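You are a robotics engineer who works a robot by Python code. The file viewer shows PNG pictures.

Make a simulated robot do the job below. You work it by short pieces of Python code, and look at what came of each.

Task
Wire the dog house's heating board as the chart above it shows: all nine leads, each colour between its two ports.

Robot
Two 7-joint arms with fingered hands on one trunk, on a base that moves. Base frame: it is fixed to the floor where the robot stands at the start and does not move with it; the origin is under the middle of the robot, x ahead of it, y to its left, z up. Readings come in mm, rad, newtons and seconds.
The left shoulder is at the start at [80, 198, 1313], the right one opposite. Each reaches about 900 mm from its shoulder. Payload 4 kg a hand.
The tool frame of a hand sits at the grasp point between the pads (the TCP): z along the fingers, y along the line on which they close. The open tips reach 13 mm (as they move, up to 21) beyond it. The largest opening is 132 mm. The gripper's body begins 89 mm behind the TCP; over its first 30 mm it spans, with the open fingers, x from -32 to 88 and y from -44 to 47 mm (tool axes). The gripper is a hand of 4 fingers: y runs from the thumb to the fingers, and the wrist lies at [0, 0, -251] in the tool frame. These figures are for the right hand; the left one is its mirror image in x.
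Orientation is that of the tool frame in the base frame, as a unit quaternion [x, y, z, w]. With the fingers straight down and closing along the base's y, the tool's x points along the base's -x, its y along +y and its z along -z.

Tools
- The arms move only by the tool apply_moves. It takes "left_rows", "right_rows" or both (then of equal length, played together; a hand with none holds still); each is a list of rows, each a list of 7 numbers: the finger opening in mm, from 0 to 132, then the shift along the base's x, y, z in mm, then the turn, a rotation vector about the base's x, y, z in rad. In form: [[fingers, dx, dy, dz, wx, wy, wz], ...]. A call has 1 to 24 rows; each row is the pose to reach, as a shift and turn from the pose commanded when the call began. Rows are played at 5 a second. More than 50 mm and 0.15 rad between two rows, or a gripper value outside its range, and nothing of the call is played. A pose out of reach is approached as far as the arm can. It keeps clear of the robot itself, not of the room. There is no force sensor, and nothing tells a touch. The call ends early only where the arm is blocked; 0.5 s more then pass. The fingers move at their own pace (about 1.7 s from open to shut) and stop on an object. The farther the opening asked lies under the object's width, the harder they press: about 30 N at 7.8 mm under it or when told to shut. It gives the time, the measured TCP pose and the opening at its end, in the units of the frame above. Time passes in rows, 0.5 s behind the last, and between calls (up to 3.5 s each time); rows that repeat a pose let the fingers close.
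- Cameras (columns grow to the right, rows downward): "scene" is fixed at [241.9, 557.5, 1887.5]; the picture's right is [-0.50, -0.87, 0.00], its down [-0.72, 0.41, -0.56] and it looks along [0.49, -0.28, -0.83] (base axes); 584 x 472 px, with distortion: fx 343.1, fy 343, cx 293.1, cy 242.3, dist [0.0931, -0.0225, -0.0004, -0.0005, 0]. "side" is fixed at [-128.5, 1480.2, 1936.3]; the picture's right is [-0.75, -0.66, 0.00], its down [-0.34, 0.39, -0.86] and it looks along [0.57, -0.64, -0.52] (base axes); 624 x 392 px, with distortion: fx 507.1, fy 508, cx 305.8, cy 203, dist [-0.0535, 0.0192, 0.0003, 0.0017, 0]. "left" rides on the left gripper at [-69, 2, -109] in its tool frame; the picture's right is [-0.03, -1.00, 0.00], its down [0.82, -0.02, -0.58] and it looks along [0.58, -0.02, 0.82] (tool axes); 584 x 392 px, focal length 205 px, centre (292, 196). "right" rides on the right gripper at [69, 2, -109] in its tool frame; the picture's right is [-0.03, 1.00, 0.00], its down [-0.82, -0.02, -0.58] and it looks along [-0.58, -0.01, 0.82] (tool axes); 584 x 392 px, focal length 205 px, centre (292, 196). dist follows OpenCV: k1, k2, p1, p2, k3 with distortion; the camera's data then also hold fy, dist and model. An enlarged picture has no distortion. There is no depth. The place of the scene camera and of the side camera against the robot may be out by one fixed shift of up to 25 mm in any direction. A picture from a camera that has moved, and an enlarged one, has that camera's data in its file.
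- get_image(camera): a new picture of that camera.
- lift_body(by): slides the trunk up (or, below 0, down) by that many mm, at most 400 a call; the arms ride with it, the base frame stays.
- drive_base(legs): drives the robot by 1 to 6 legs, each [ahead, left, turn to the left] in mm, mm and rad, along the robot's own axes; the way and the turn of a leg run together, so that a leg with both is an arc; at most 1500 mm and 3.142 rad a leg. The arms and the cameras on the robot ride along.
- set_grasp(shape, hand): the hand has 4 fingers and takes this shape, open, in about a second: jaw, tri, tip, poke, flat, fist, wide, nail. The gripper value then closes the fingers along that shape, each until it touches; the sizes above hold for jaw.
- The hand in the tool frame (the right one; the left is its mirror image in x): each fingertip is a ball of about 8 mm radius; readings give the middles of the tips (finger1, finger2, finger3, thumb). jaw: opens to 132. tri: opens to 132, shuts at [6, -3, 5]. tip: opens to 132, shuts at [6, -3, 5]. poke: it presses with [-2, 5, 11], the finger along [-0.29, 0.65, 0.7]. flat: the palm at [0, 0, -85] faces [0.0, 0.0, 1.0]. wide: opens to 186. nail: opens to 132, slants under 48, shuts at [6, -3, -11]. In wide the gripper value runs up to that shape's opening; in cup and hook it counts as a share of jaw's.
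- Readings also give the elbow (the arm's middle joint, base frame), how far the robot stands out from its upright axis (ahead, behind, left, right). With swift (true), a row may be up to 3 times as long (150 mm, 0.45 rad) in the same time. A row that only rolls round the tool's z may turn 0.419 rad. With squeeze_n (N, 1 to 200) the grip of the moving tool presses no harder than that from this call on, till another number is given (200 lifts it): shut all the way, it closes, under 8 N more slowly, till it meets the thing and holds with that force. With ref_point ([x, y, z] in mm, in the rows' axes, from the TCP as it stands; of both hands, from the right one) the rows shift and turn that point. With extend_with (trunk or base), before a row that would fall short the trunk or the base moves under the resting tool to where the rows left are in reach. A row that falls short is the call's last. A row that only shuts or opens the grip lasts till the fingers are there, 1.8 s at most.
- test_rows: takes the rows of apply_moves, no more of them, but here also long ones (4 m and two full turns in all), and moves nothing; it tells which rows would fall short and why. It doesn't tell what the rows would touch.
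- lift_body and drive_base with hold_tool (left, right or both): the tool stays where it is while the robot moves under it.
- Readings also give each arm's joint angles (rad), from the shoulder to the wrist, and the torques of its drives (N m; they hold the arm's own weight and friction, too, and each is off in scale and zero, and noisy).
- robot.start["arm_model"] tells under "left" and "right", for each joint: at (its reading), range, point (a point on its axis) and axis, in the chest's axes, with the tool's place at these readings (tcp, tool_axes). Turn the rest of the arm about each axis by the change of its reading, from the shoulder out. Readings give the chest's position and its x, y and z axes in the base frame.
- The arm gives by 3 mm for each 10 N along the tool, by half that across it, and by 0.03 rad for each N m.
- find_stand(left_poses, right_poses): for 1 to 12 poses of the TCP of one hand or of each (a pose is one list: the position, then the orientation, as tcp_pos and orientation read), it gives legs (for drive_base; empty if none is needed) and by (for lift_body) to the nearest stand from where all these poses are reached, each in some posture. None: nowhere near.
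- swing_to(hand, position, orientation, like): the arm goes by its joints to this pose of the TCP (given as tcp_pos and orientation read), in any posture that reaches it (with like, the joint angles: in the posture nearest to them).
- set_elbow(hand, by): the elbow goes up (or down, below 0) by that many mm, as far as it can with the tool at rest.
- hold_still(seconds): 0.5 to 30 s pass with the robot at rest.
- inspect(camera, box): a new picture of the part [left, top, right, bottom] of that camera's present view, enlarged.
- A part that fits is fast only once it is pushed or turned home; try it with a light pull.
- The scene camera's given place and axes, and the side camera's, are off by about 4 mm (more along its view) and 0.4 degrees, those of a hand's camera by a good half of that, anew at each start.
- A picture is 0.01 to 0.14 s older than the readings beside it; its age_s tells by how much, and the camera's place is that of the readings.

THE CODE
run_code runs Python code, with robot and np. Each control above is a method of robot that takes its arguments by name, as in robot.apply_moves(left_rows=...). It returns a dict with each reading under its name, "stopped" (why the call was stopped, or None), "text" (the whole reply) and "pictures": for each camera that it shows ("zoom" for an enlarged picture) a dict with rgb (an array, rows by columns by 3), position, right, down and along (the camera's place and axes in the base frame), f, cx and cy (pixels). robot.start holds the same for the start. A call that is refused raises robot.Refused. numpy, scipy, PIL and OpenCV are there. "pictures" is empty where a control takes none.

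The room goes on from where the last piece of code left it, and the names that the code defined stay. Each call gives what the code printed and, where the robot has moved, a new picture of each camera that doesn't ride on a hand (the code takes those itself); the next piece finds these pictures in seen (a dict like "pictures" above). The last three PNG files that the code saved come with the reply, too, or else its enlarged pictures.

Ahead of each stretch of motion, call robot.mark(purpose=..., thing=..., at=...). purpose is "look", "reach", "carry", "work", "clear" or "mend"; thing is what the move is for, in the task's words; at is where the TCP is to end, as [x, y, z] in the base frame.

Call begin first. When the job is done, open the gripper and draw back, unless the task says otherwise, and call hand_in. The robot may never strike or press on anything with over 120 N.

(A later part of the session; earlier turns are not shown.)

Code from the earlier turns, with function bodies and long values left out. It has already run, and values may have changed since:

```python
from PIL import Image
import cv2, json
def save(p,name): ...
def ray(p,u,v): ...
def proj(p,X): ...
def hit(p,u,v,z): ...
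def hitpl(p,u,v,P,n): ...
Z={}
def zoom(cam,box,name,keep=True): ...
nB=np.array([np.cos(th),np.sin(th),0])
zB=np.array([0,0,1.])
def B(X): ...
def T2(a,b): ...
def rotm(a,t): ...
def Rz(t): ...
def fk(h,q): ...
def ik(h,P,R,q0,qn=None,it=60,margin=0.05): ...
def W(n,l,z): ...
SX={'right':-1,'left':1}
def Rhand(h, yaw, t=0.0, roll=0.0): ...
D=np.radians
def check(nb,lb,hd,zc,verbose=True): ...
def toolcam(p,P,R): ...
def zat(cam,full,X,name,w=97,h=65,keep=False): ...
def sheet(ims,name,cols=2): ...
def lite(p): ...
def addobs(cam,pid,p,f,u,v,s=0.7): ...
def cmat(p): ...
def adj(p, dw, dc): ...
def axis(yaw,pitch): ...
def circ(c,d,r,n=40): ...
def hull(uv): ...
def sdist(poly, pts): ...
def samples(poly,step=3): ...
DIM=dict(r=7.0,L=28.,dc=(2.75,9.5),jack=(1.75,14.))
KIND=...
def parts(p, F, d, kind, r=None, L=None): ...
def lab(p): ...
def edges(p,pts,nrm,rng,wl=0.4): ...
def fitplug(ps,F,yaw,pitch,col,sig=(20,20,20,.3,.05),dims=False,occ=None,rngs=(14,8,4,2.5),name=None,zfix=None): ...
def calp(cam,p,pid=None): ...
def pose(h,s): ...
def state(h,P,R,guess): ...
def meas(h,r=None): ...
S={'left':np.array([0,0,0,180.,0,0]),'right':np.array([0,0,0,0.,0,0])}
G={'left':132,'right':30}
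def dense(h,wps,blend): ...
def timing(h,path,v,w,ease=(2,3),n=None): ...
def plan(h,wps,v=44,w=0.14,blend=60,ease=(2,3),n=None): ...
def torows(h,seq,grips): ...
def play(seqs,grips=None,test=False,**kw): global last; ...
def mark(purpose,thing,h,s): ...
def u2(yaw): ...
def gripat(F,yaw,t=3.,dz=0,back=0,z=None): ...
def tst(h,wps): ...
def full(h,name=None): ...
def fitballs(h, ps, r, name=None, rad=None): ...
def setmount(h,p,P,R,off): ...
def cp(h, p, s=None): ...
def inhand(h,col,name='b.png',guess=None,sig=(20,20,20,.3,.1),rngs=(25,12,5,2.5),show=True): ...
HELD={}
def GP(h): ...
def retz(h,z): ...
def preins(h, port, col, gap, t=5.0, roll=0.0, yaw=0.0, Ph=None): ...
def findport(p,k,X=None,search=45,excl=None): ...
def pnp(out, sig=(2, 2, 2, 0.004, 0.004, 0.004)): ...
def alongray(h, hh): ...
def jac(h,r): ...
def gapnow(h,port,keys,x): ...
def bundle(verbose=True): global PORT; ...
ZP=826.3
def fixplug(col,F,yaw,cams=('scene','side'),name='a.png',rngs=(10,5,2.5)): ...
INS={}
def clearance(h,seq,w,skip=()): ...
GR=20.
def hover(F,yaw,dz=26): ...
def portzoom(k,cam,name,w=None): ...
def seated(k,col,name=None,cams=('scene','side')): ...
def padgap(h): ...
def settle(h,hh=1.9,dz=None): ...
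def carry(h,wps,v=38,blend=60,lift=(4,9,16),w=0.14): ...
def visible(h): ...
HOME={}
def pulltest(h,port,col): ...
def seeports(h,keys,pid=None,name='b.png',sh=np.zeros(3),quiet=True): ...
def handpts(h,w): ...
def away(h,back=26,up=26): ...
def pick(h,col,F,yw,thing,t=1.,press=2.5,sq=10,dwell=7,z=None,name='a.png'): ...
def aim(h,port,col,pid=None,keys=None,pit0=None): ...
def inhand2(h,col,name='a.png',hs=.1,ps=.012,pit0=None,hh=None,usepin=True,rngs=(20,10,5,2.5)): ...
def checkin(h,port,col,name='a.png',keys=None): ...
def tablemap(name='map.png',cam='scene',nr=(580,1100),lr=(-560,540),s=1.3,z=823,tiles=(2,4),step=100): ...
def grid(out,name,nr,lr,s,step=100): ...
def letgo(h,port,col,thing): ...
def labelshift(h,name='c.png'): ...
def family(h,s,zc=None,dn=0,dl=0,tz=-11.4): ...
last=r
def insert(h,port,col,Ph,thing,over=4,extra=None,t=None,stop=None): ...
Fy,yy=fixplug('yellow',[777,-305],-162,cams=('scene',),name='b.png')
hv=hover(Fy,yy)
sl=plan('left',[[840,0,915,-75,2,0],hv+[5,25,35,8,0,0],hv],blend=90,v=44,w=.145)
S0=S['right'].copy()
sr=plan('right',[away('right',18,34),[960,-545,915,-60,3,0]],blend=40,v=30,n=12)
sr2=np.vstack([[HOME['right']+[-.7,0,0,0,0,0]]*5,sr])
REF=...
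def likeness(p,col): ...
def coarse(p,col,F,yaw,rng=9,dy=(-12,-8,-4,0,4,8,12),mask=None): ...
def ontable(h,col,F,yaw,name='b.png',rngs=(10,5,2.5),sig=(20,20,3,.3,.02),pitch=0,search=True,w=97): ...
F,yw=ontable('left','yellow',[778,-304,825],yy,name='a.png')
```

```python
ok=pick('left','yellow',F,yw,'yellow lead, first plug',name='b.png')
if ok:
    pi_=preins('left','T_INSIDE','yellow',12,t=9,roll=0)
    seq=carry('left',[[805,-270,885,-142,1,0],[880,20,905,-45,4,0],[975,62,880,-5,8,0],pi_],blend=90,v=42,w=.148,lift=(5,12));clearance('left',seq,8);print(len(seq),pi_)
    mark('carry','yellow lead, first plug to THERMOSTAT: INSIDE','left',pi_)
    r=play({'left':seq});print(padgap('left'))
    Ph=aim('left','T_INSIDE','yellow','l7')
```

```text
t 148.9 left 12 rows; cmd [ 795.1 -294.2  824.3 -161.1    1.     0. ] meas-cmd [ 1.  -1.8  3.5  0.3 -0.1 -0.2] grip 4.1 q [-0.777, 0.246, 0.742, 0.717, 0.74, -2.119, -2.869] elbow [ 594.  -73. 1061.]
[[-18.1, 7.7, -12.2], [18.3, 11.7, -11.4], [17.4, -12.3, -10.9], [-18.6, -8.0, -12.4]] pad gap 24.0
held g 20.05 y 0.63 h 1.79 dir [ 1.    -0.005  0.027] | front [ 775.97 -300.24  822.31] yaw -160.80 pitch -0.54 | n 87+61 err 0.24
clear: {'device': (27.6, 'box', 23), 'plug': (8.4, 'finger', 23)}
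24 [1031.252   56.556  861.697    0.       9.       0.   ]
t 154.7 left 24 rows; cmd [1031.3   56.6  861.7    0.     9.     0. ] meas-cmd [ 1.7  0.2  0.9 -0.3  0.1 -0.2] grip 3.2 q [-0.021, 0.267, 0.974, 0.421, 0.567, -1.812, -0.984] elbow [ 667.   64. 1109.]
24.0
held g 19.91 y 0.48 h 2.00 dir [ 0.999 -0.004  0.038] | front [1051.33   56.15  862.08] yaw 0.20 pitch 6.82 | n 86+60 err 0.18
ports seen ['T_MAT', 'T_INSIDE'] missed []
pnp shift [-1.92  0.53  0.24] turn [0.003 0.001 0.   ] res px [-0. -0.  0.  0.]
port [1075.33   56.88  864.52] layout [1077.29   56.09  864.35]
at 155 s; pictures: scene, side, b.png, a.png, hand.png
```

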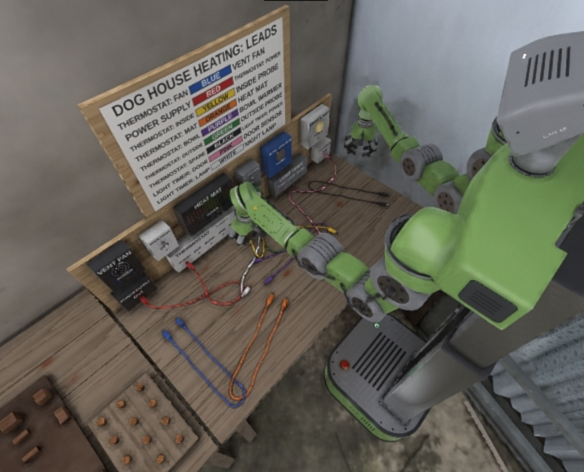

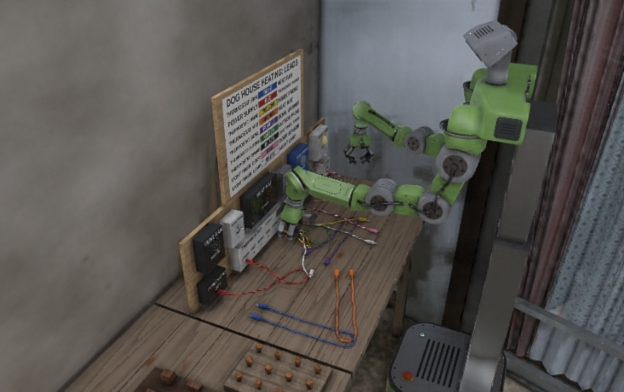

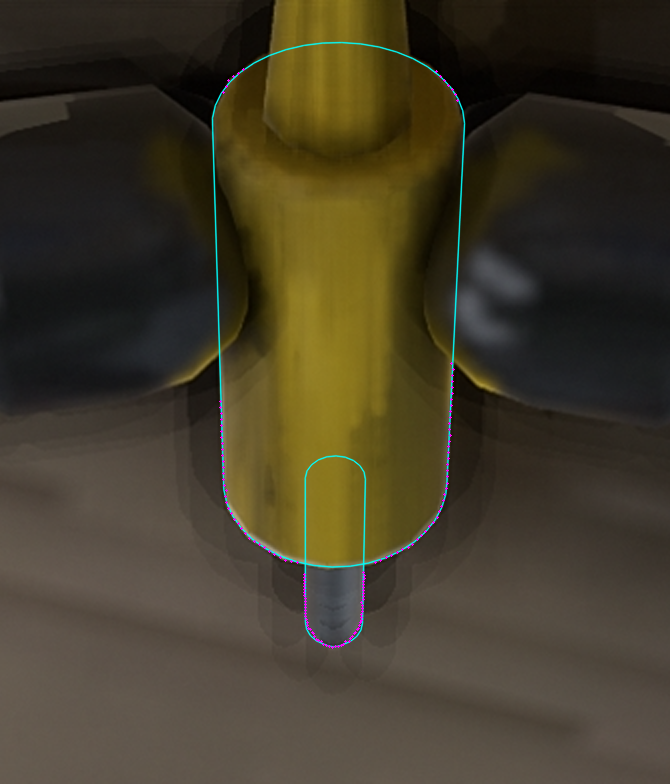

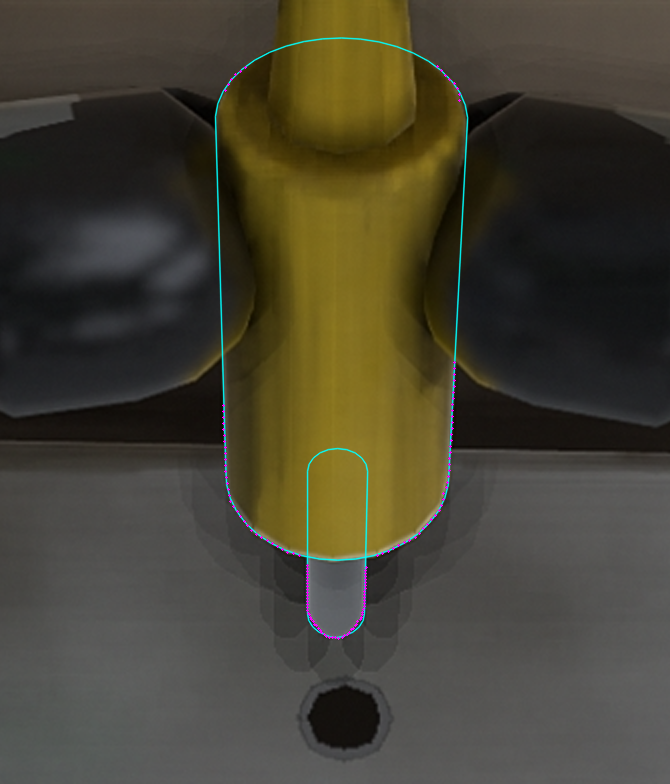

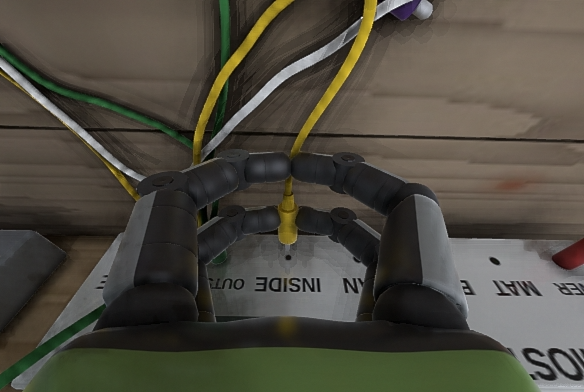

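```python
r=insert('left','T_INSIDE','yellow',Ph,'yellow lead, first plug into THERMOSTAT: INSIDE')
e=checkin('left','T_INSIDE','yellow','b.png')
if e is not None and abs(e[0])<1.3: pulltest('left','T_INSIDE','yellow')
zoom('side',[275,195,385,285],'c')
```

```text
gap 10.1 misalign 6.8 deg first step [ 3.1  0.8  1.  -0.2  0.   0. ]
clear: {'device': (3.7, 'box', 0), 'plug': (10.8, 'finger', 0)}
t 157.0 left 9 rows; cmd [1059.1   57.4  868.6   -0.2    9.     0. ] meas-cmd [-2.4  1.  -0.6 -0.1  0.  -0.2] grip 2.7 q [-0.016, 0.429, 0.846, 0.353, 0.55, -1.772, -1.009] elbow [ 696.   66. 1119.]
[0.44, 25.9, 12.64, 7.3, -0.41, 1.9, -0.01] short of home by -1.6
held g 18.18 y 0.75 h 2.05 dir [0.983 0.016 0.184] | front [1077.59   56.24  866.05] yaw -1.14 pitch -1.59 | n 68+0 err 0.35
ports seen ['T_MAT'] missed []
pnp shift [ 1.8  -0.07  1.39] turn [ 0.001 -0.001 -0.   ] res px [-0. -0.]
front to port (n,l,z): [ 1.55 -0.18 -0.25]
at 158 s; pictures: scene, side, b.png, c.png
```

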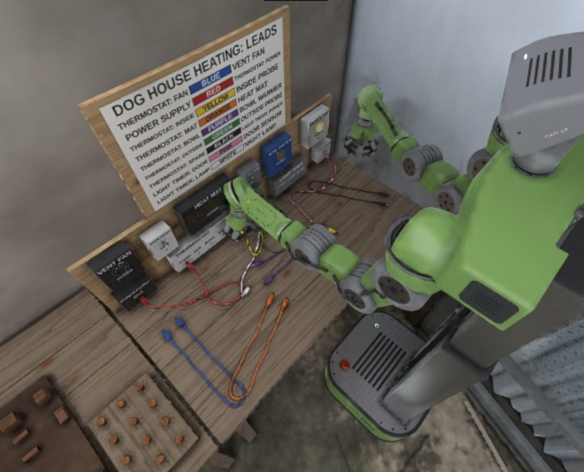

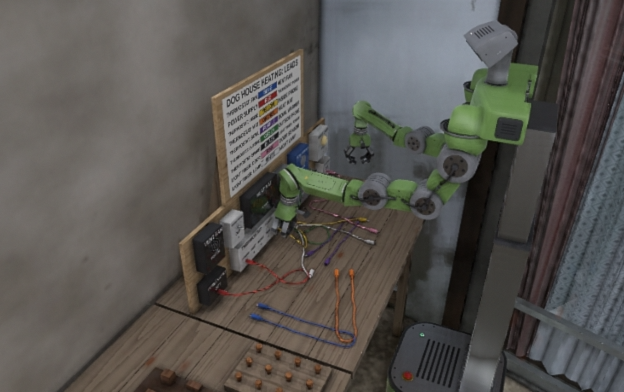

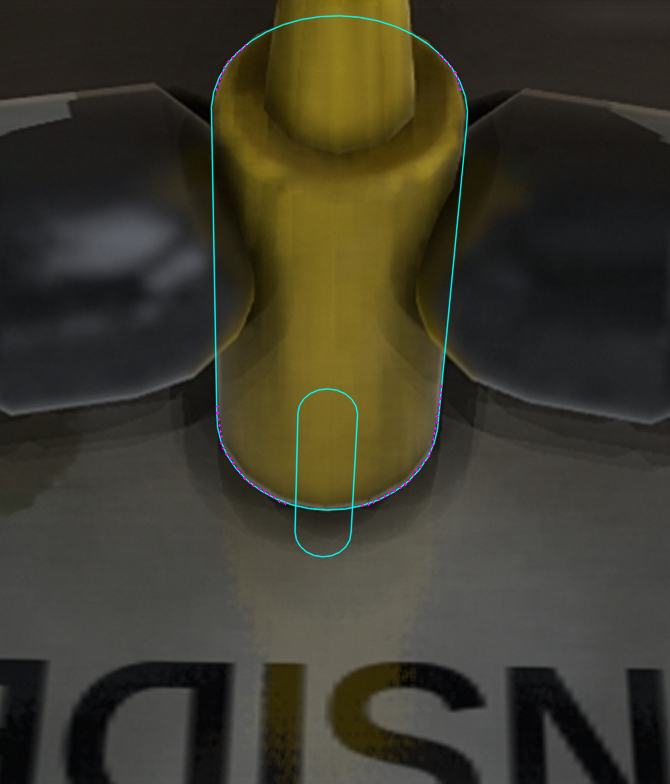

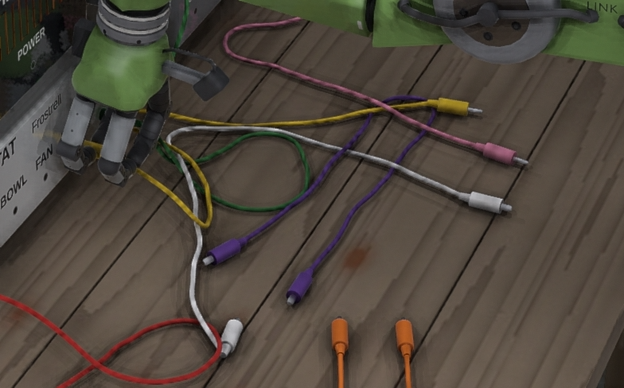

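```python
k0=calp('right',Z['k0'],'r0')
def onface(p,u,v,k): return B(hitpl(p,u,v,PORT[k],nB)-PORT[k])
I=Z['k0']['rgb'].astype(float).mean(2)
def firstdark(I,u0,u1,v0,v1):
    m=I[v0:v1,u0:u1].min(1);th_=(m[:3].mean()+m.min())/2;j=np.argmax(m<th_);return v0+j-1+(m[j-1]-th_)/(m[j-1]-m[j])
v=firstdark(I,470,495,175,205);print(v,onface(k0,482,v,'T_OUTSIDE'),onface(k0,335,147,'T_OUTSIDE'))
hb=onface(k0,482,v,'T_OUTSIDE')[2]-onface(k0,335,147,'T_OUTSIDE')[2];print('baseline over port',hb)
Fw=inhand2('left','yellow',None,usepin=False,hs=.2,ps=.03);zp=cp('left',Z['zp']);I=zp['rgb'].astype(float).mean(2)
v=firstdark(I,256,275,315,350);o_,d_=ray(zp,265,v);X=o_+d_*(Fw[2]+hb-o_[2])/d_[2];print('gap',B(X-Fw)[0])
```

```text
189.4828431372549 [-0.    36.22  15.986] [0.    0.057 0.125]
baseline over port 15.861693503857282
held g 18.19 y 0.76 h 2.02 dir [0.982 0.016 0.187] | front [1077.6    56.24  866.02] yaw -1.11 pitch -1.75 | n 69+0 err 0.29
gap 0.8781783604456999
at 158 s; pictures: 478_zoom.png
```

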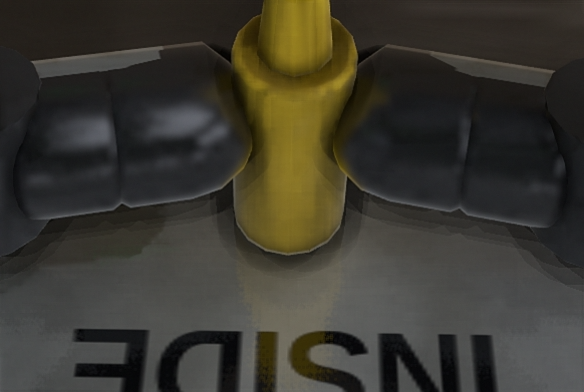

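```python
HOME['left'][2]-=.6;HOME['left'][1]-=.4
pulltest('left','T_INSIDE','yellow')
P,R=pose('left',S['left']);Fw=P+R@HELD['left'][0];zp=cp('left',Z['zp']);I=zp['rgb'].astype(float).mean(2)
v=firstdark(I,256,275,315,360);o_,d_=ray(zp,265,v);X=o_+d_*(Fw[2]+hb-o_[2])/d_[2];print(v,'gap',B(X-Fw)[0])
```

```text
t 158.3 left 2 rows; cmd [1052.9   57.   866.9   -0.2    9.     0. ] meas-cmd [ 2.3  0.2 -0.3 -0.   0.2 -0.2] grip 2.7 q [-0.016, 0.4, 0.874, 0.367, 0.553, -1.777, -1.005] elbow [ 688.   64. 1119.]
torques [0.1, 20.6, 9.84, 5.18, -0.21, -0.95, 0.04] hand against home 0.1
held g 19.03 y 0.71 h 2.04 dir [0.984 0.014 0.18 ] | front [1072.25   55.91  864.46] yaw -0.98 pitch -1.39 | n 69+0 err 0.33
ports seen ['T_MAT'] missed []
pnp shift [-2.02  0.68 -0.32] turn [-0.  0.  0.] res px [-0.  0.]
front to port (n,l,z): [ 3.01  0.88 -0.45]
337.0576923076923 gap 1.1258158081252412
at 158 s; pictures: scene, side, a.png
```

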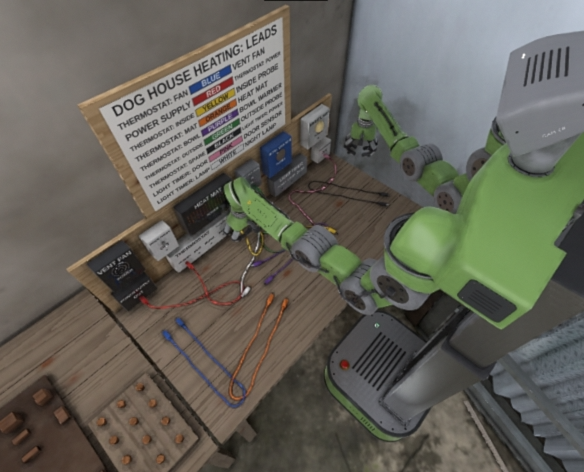

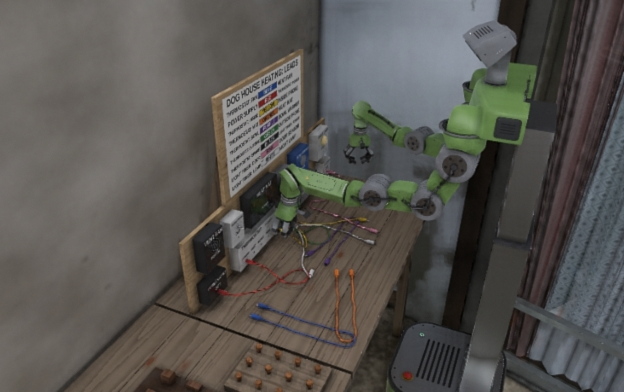

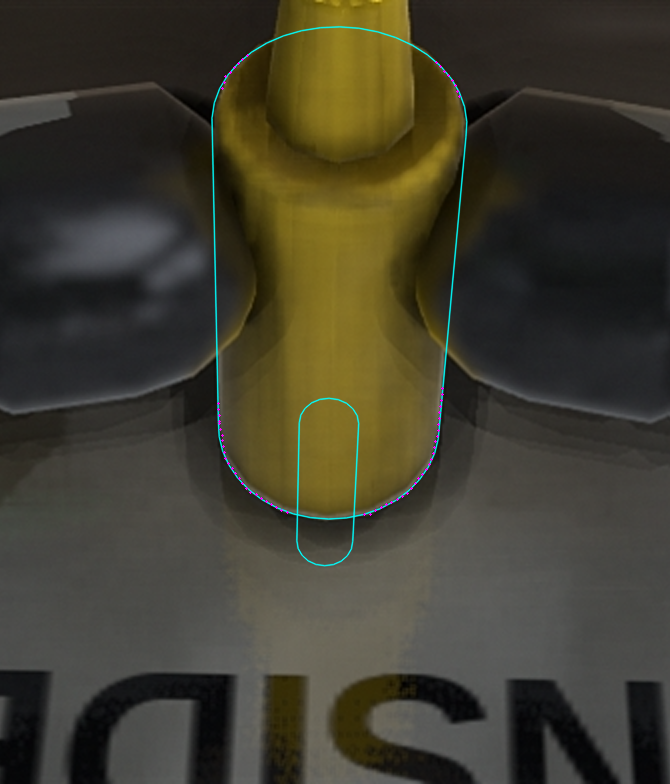

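```python
r=play({'left':plan('left',[HOME['left']+[6.5,0,0,0,0,0]],v=3,ease=(0,0))});print(r['left_joint torques'])
Fw=inhand2('left','yellow','a.png',usepin=False,hs=.2,ps=.03);zp=cp('left',Z['zp']);I=zp['rgb'].astype(float).mean(2)
v=firstdark(I,256,275,305,360);o_,d_=ray(zp,265,v);X=o_+d_*(Fw[2]+hb-o_[2])/d_[2];print(v,'gap',B(X-Fw)[0])
```

```text
t 159.1 left 3 rows; cmd [1061.6   57.   866.9   -0.2    9.     0. ] meas-cmd [-3.4  0.3  0.3 -0.2 -0.1 -0.1] grip 3.2 q [-0.017, 0.449, 0.827, 0.346, 0.545, -1.763, -1.012] elbow [ 696.   63. 1124.]
[0.16, 26.7, 12.51, 7.91, -0.64, 2.58, -0.02]
held g 18.32 y 0.78 h 1.99 dir [0.988 0.012 0.154] | front [1080.23   55.88  865.02] yaw -0.91 pitch 0.13 | n 72+0 err 0.27
335.0056818181818 gap 0.44678812155414377
at 159 s; pictures: scene, side, a.png
```

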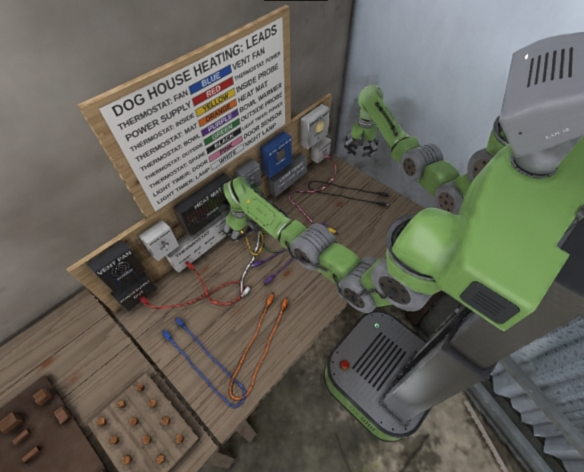

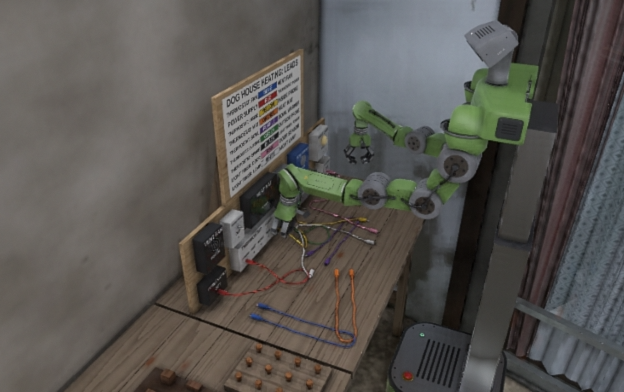

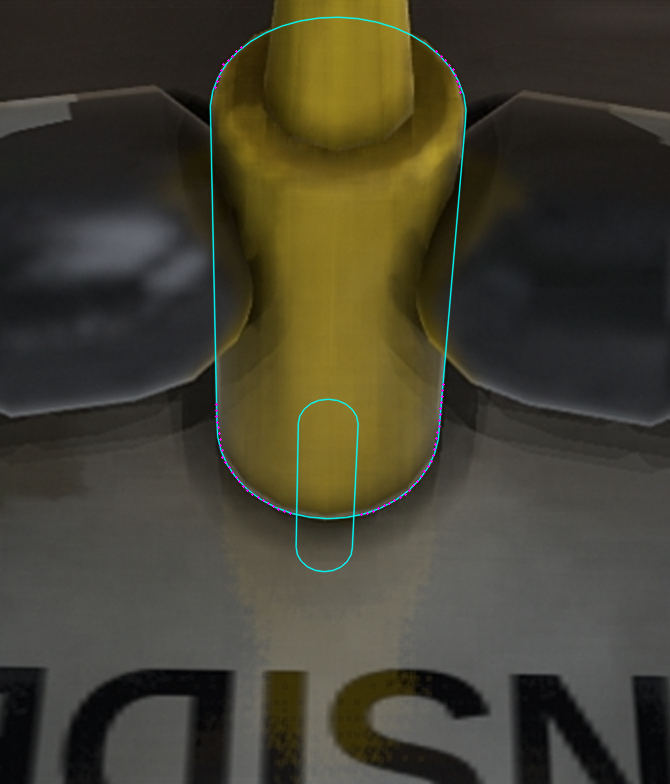

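```python
def fixplug(col,F,yaw,cams=('scene','side'),name='a.png',rngs=(6,4,2.5),rng=14,dy=range(-24,25,6)):
    ps=[];F=W(F[0],F[1],ZP);yaw=D(yaw)
    for c in cams:
        f=calp(c,robot.start['pictures'][c]);H,Wd=f['rgb'].shape[:2];ps.append(calp(c,zat(c,f,F-10*axis(yaw,0),'fz',Wd//6+1,H//6+1)))
    sc,F,yaw=coarse(ps[0],col,F,yaw,rng,dy)
    if len(ps)>1:
        _,F2,_=coarse(ps[1],col,F,yaw,5,(0,));ps[1]=dict(ps[1]);ps[1]['position']=ps[1]['position']+(F-F2);print('views differ by',B(F-F2).round(1))
    x,ne,e=fitplug(ps,F,yaw,0,col,sig=(20,20,.5,.3,.02),name=None,rngs=rngs)
    ims=[]
    for p in ps:
        im=cv2.resize(p['rgb'],None,fx=3,fy=3,interpolation=cv2.INTER_CUBIC)
        for poly in parts(p,x[:3],axis(*x[3:5]),KIND[col])[:2]: cv2.polylines(im,[np.round((poly*3+1)*16).astype(np.int32)],True,(0,255,255),1,cv2.LINE_AA,4)
        u,v=(proj(p,x[:3]-10*axis(*x[3:5]))[0]*3).astype(int);ims.append(im[max(v-200,0):v+200,max(u-250,0):u+250])
    if name: sheet(ims,name,len(ims))
    print(col,'front',B(x[:3]).round(1),'yaw',np.degrees(x[3]).round(1),ne,round(e,2));return B(x[:3]),np.degrees(x[3])
tablemap('map.png',cam='side',nr=(680,1080),lr=(-280,330),s=2,tiles=(2,3),step=50)
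Fp,yp=fixplug('purple',[932,105],65,name='a.png')
Fk,yk=fixplug('pink',[735,-138],175,cams=('side',),name='b.png')
```

```text
views differ by [1.2 5.  0. ]
purple front [922.2 110.  824.1] yaw 66.0 62 0.14
pink front [ 737.7 -137.5  826.3] yaw 171.2 29 0.19
at 159 s; pictures: map.png, a.png, b.png
```

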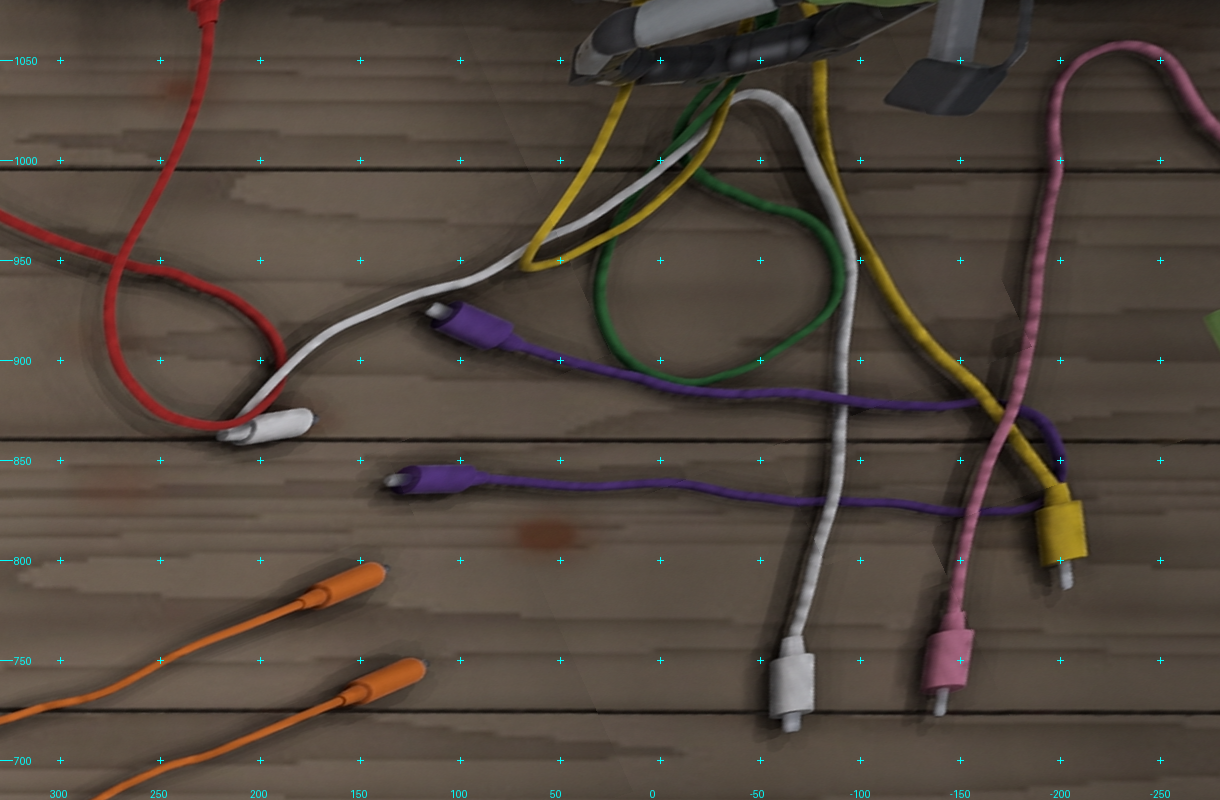

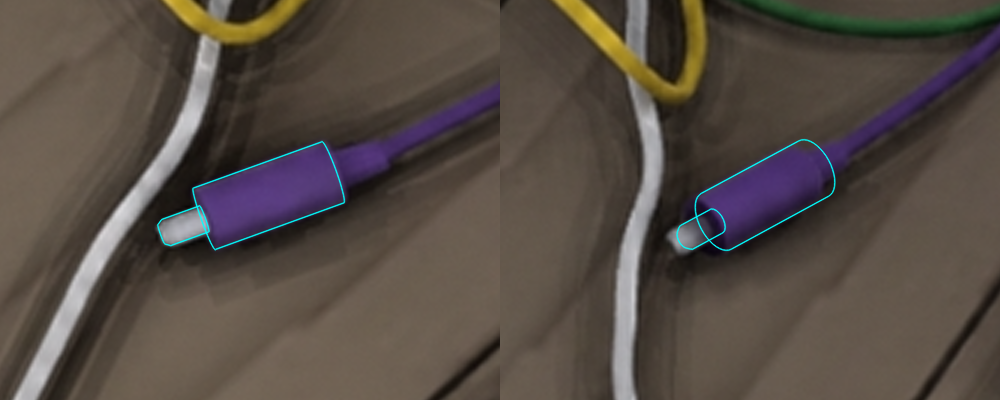

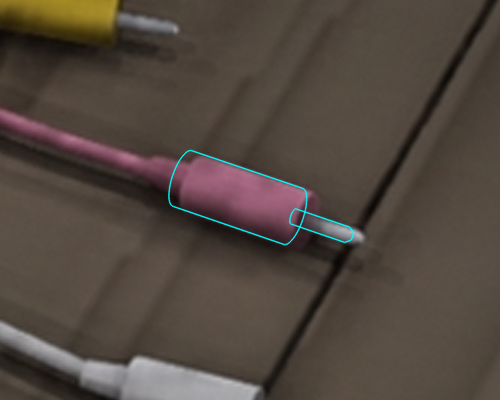

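```python
import inspect as _i
tablemap('map.png','scene'); tablemap('map2.png','side'); p=robot.get_image(camera='scene')['pictures']['scene']; save(p,'c.png')
```

```text
at 159 s; pictures: map.png, map2.png, c.png
```

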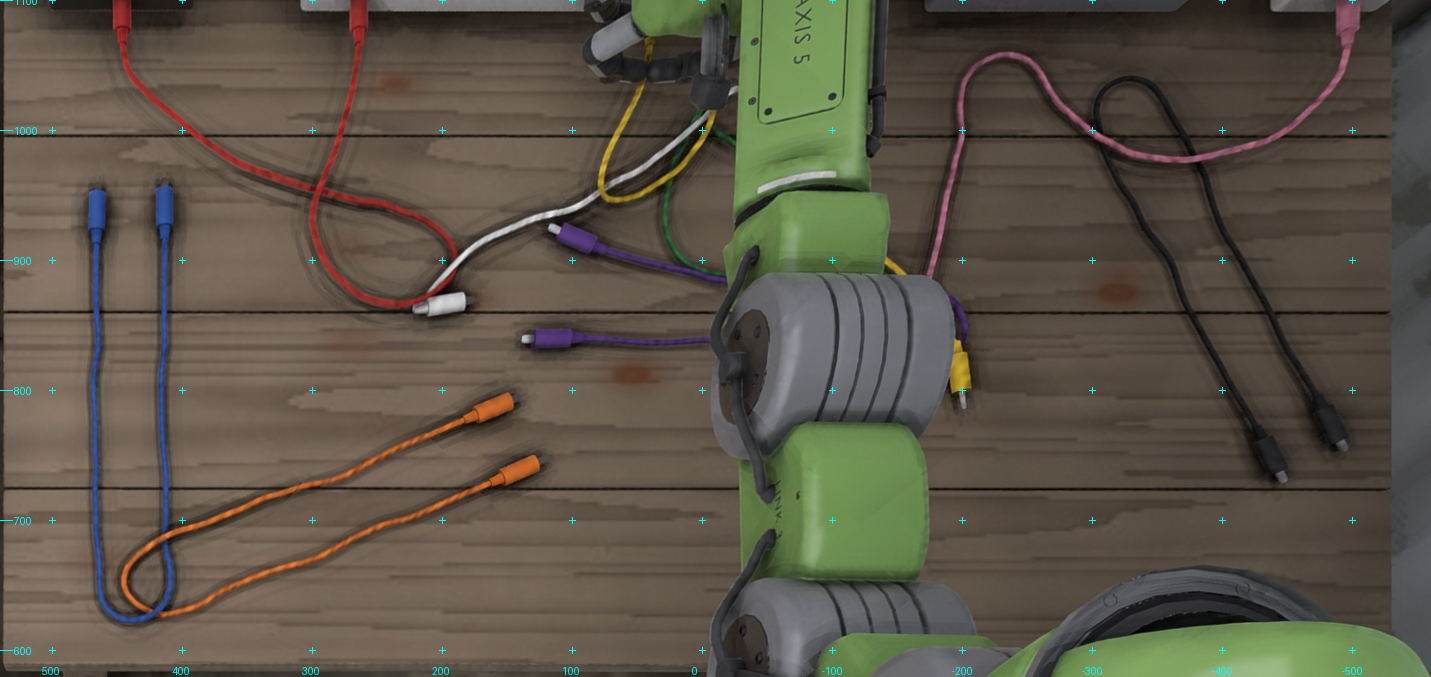

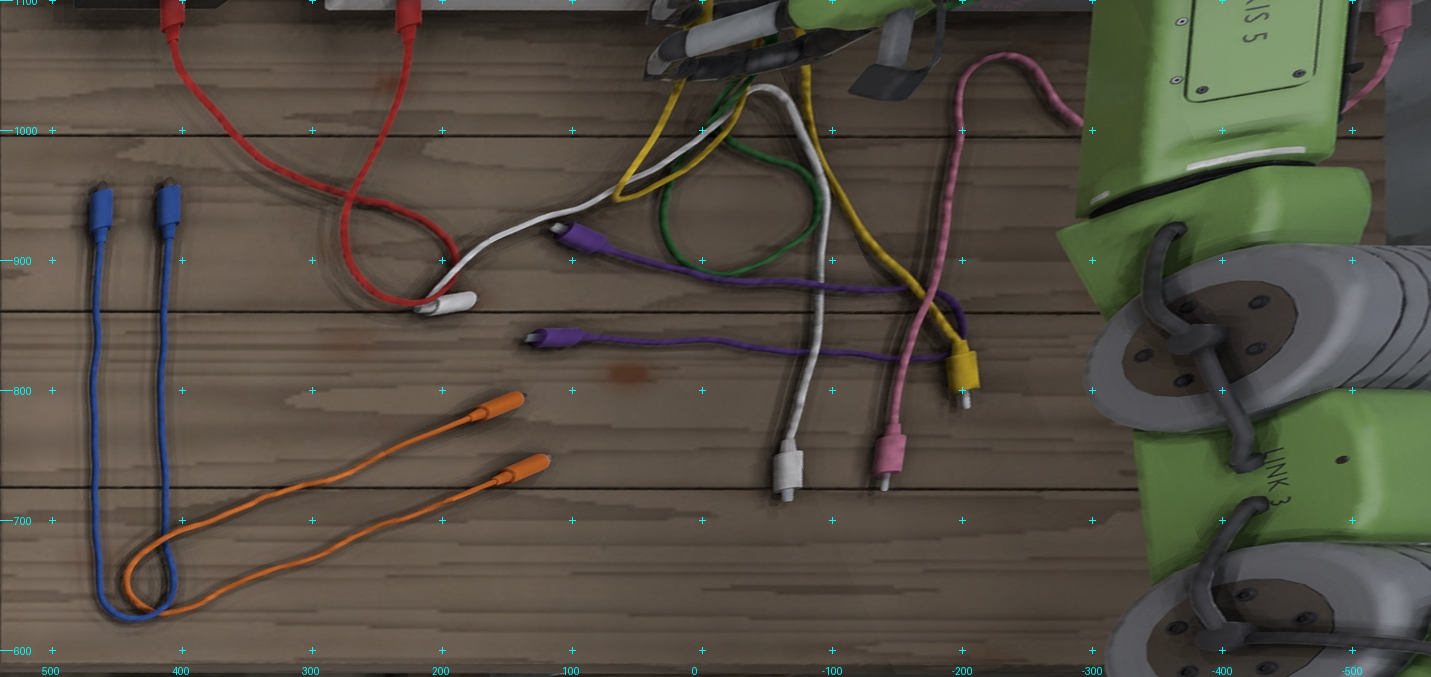

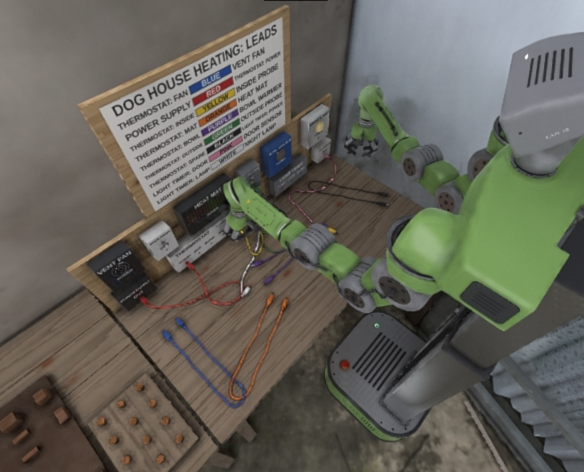

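```python
print(Fk,yk,Fp,yp,G,HOME['left'])
yk2=yk-360 if yk>0 else yk
hvR=hover(Fk+np.array([-3,0,0]),yk2);hvL=hover(Fp,yp);print(hvR,hvL)
s0=S['left'].copy();S['left']=HOME['left']+[-.7,0,0,0,0,0]
seqL=plan('left',[away('left',18,34),[990,75,915,25,4,0],hvL+[0,0,18,0,0,0],hvL],blend=40)
S['left']=s0
seqR=plan('right',[[850,-330,925,-125,2,0],hvR+[10,-10,30,5,0,0],hvR],blend=80)
print(len(seqL),len(seqR))
clearance('left',seqL,20,skip=['T_INSIDE']);clearance('left',seqL,22,skip=['T_INSIDE'])
play({'left':seqL,'right':seqR},test=True);
```

```text
[ 737.689 -137.514  826.292] 171.24181578105254 [922.243 110.031 824.073] 66.04890502768575 {'left': 0, 'right': 22} [1055.106   56.955  866.941   -0.204    9.       0.   ]
[ 754.456 -140.56   854.3   -188.758    1.       0.   ] [914.123  91.753 854.3    66.049   1.      0.   ]
12 18
clear: {'device': (13.5, 'box', 0), 'plug': (11.8, 'finger', 0)}
clear: {'device': (13.5, 'box', 0), 'plug': (11.2, 'finger', 0)}
18 rows; every row is in reach
left fingertips at the last pose, as now bent (base frame): [[848.0, 325.0, 854.0], [858.0, 360.0, 855.0], [835.0, 363.0, 855.0], [834.0, 325.0, 855.0]]
right fingertips at the last pose, as now bent (base frame): [[801.0, 78.0, 854.0], [766.0, 73.0, 854.0], [760.0, 111.0, 854.0], [796.0, 116.0, 854.0]]
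at 159 s; pictures: scene, side
```

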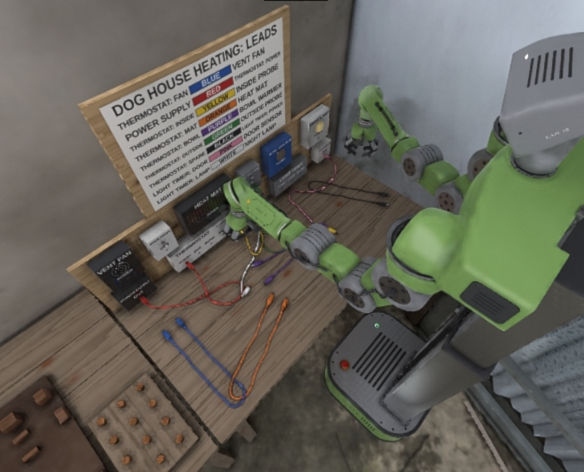

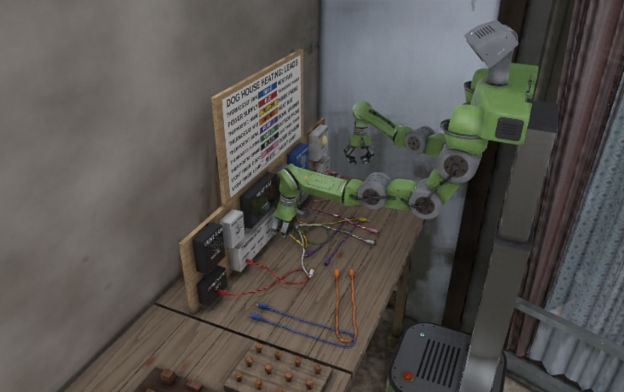

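```python
print(DIM,KIND)
INS['T_INSIDE']='yellow';mark('clear','yellow lead','left',HOME['left']+[-25,0,25,0,0,0])
r=play({'left':np.array([HOME['left']+[-.7,0,0,0,0,0]]*3)},{'left':19});print(padgap('left'))
seqL=plan('left',[away('left',18,34),[990,75,915,25,4,0],hvL+[0,0,18,0,0,0],hvL],blend=40,n=18)
mark('reach','pink lead','right',hvR)
r=play({'left':seqL,'right':seqR},{'left':[19]*5+[22]})
Fk,yk=ontable('right','pink',Fk+np.array([-3,0,0]),yk2,name='a.png')
Fp,yp=ontable('left','purple',Fp,yp,name='b.png')
sheet(seated('T_INSIDE','yellow')+seated('T_OUTSIDE','green'),'c.png',4)
```

```text
{'r': 6.5, 'L': 27.2, 'dc': (2.75, 9.0), 'jack': (1.75, 14.0)} {'green': 'jack', 'pink': 'jack', 'yellow': 'jack', 'red': 'dc', 'blue': 'dc', 'orange': 'dc', 'purple': 'dc', 'white': 'dc', 'black': 'dc'}
t 160.1 left 3 rows; cmd [1054.4   57.   866.9   -0.2    9.     0. ] meas-cmd [ 1.2 -0.8  0.9  0.1  0.1 -0.2] grip 17.6 q [-0.017, 0.407, 0.867, 0.361, 0.552, -1.777, -1.004] elbow [ 689.   66. 1118.]
36.1
t 164.7 left 18 rows; cmd [914.1  91.8 854.3  66.    1.    0. ] meas-cmd [0.4 0.8 0.1 0.2 0.1 0.1] grip 20.9 q [0.005, -0.159, 1.485, 0.29, 0.623, -1.965, 0.223] elbow [ 595.   70. 1115.]
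t 164.7 right 18 rows; cmd [ 754.5 -140.6  854.3 -188.8    1.     0. ] meas-cmd [ 0.3  1.1  0.3  0.2 -0.2  0.3] grip 22.0 q [-0.52, -0.618, 1.641, 0.668, 0.726, -2.107, 2.958] elbow [ 511. -294. 1096.]
plug front [ 732.68 -137.22  825.57] yaw,pitch [-188.92    0.11] 157 0.09
plug front [920.22 110.46 825.79] yaw,pitch [66.14 -0.9 ] 158 0.16
at 165 s; pictures: scene, side, a.png, b.png, c.png
```

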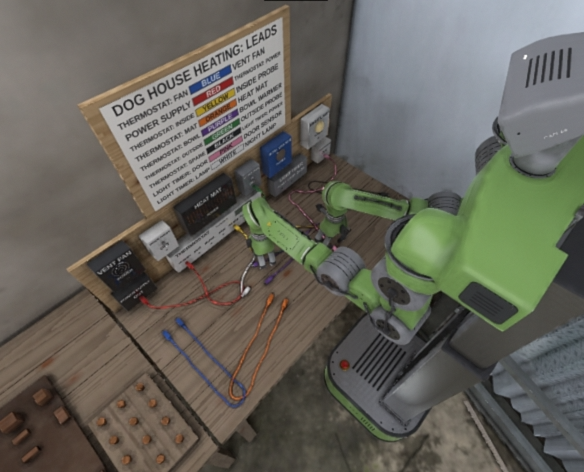

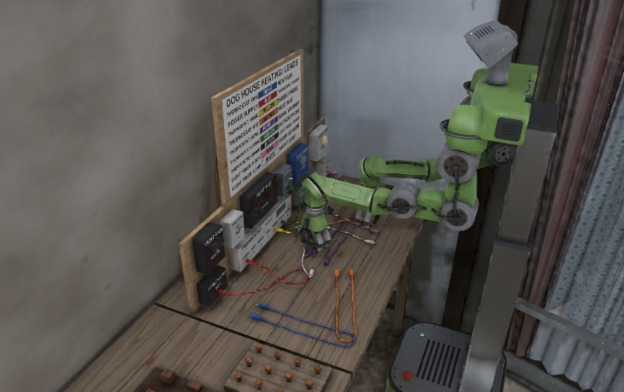

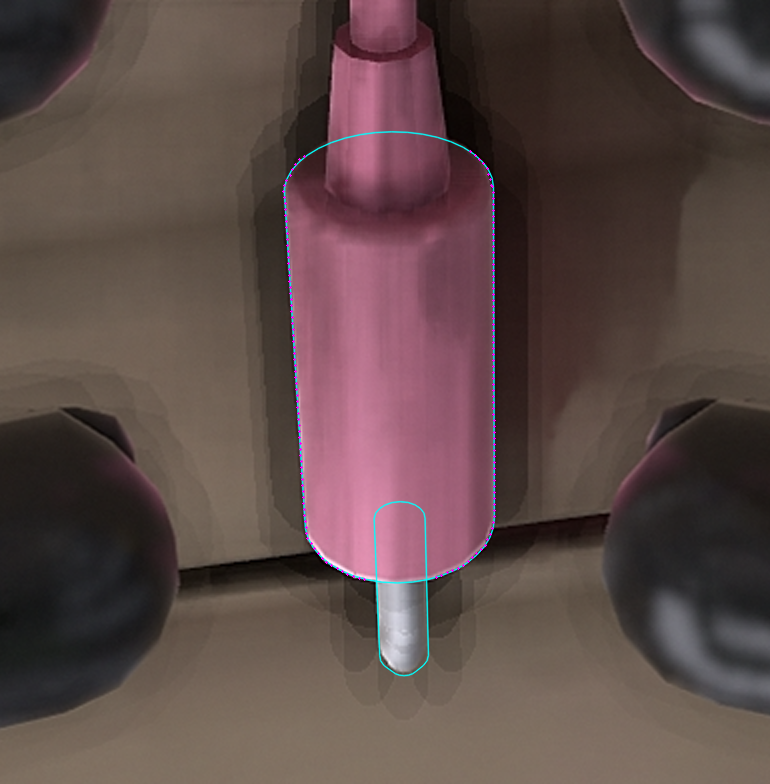

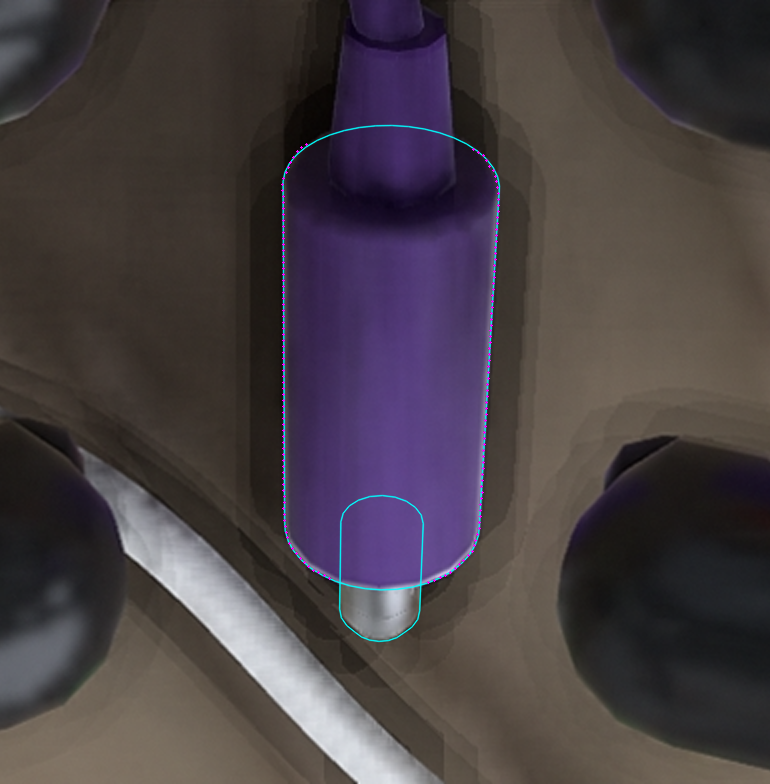

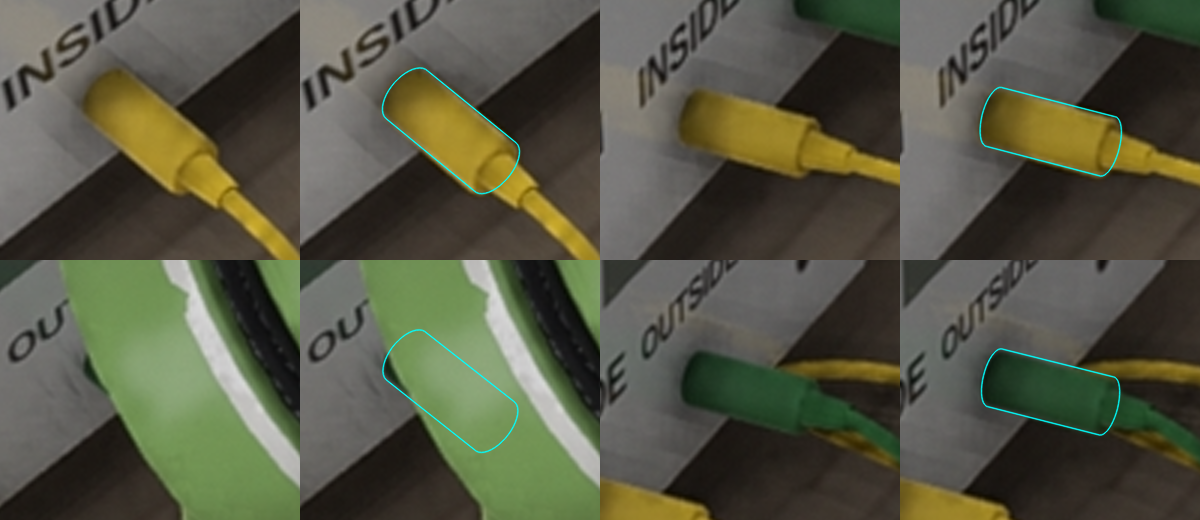

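```python
def pick2(jobs,thing,t=1.,press=2.5,sq=10,dwell=7):
    gs={h:gripat(F,yw,t=t,z=F[2]+1.5+36*np.sin(D(t))-press) for h,(col,F,yw) in jobs.items()}
    n=max(len(plan(h,[g],v=14,ease=(1,2))) for h,g in gs.items())
    h0=list(jobs)[0];mark('reach',thing,h0,gs[h0]);seqs={};gr={}
    for h,g in gs.items():
        down=plan(h,[g],v=14,ease=(1,2),n=n);seqs[h]=np.vstack([down]+[down[-1:]]*(dwell+1));gr[h]=[G[h]]*(n+1)+[0]*dwell
    r=play(seqs,gr,squeeze_n=sq)
    for (h,(col,F,yw)),nm in zip(jobs.items(),('a.png','b.png')):
        print(h,r[h+'_fingertips'],'pad gap',padgap(h))
        HELD[h]=(GP(h)+np.array([SX[h]*GR,0,2.4]),np.array([SX[h]*np.cos(D(t)),0,np.sin(D(t))+.005]))
        inhand2(h,col,nm,hs=.6,ps=.01,rngs=(25,12,5,2.5))
    return all(19<padgap(h)<25.3 for h in jobs)
ok=pick2({'right':('pink',Fk,yk),'left':('purple',Fp,yp)},'pink lead and purple lead');print(ok)
piR=preins('right','L_DOOR','pink',12,t=5);piL=preins('left','T_BOWL','purple',12,t=9)
print(piR,piL)
seqR=carry('right',[[765,-190,925,-170,2,0],[830,-300,925,-105,3,0],[975,-308,890,-15,5,0],piR],blend=60)
seqL=carry('left',[[935,115,890,50,4,0],[1000,164,880,5,9,0],piL],blend=40)
print(len(seqR),len(seqL));clearance('right',seqR,6);clearance('left',seqL,6)
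clearance('right',[piR+[26,0,0,0,0,0]],22);clearance('left',[piL+[21,0,0,0,0,0]],22)
```

```text
t 167.5 right 11 rows; cmd [ 752.4 -140.3  825.2 -188.9    1.     0. ] meas-cmd [ 1.1  1.4  2.4 -0.1 -0.3 -0.2] grip 3.7 q [-0.517, -0.604, 1.569, 0.672, 0.682, -2.018, 2.913] elbow [ 508. -293. 1083.]
t 167.5 left 11 rows; cmd [912.1  92.2 825.4  66.1   1.    0. ] meas-cmd [ 1.7  0.   4.  -0.1  0.2 -0.3] grip 3.7 q [0.007, -0.155, 1.419, 0.304, 0.588, -1.888, 0.183] elbow [ 596.   70. 1106.]
right [[18.1, 6.3, -11.2], [-18.1, 11.3, -12.4], [-18.0, -12.9, -12.2], [17.6, -8.2, -10.5]] pad gap 24.2
held g 20.44 y 0.23 h 1.42 dir [-0.999  0.042  0.029] | front [ 732.08 -138.22  823.54] yaw 173.50 pitch -0.66 | n 86+58 err 0.29
left [[-18.0, 6.2, -12.3], [18.3, 12.1, -10.6], [17.9, -11.6, -12.2], [-18.9, -7.8, -11.3]] pad gap 23.7
held g 20.88 y 1.26 h 2.05 dir [0.999 0.013 0.032] | front [922.   110.67 823.06] yaw 65.38 pitch -0.86 | n 79+43 err 0.25
True
[1030.446 -310.073  863.76     0.       5.       0.   ] [1035.434  165.884  862.663    0.       9.       0.   ]
29 14
clear: {'device': (34.5, 'box', 28)}
clear: {'device': (23.4, 'box', 13)}
clear: {'device': (12.5, 'finger', 0), 'board': (37.2, 'box', 0)}
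clear: {'device': (2.4, 'box', 0)}
at 168 s; pictures: scene, side, a.png, b.png
```

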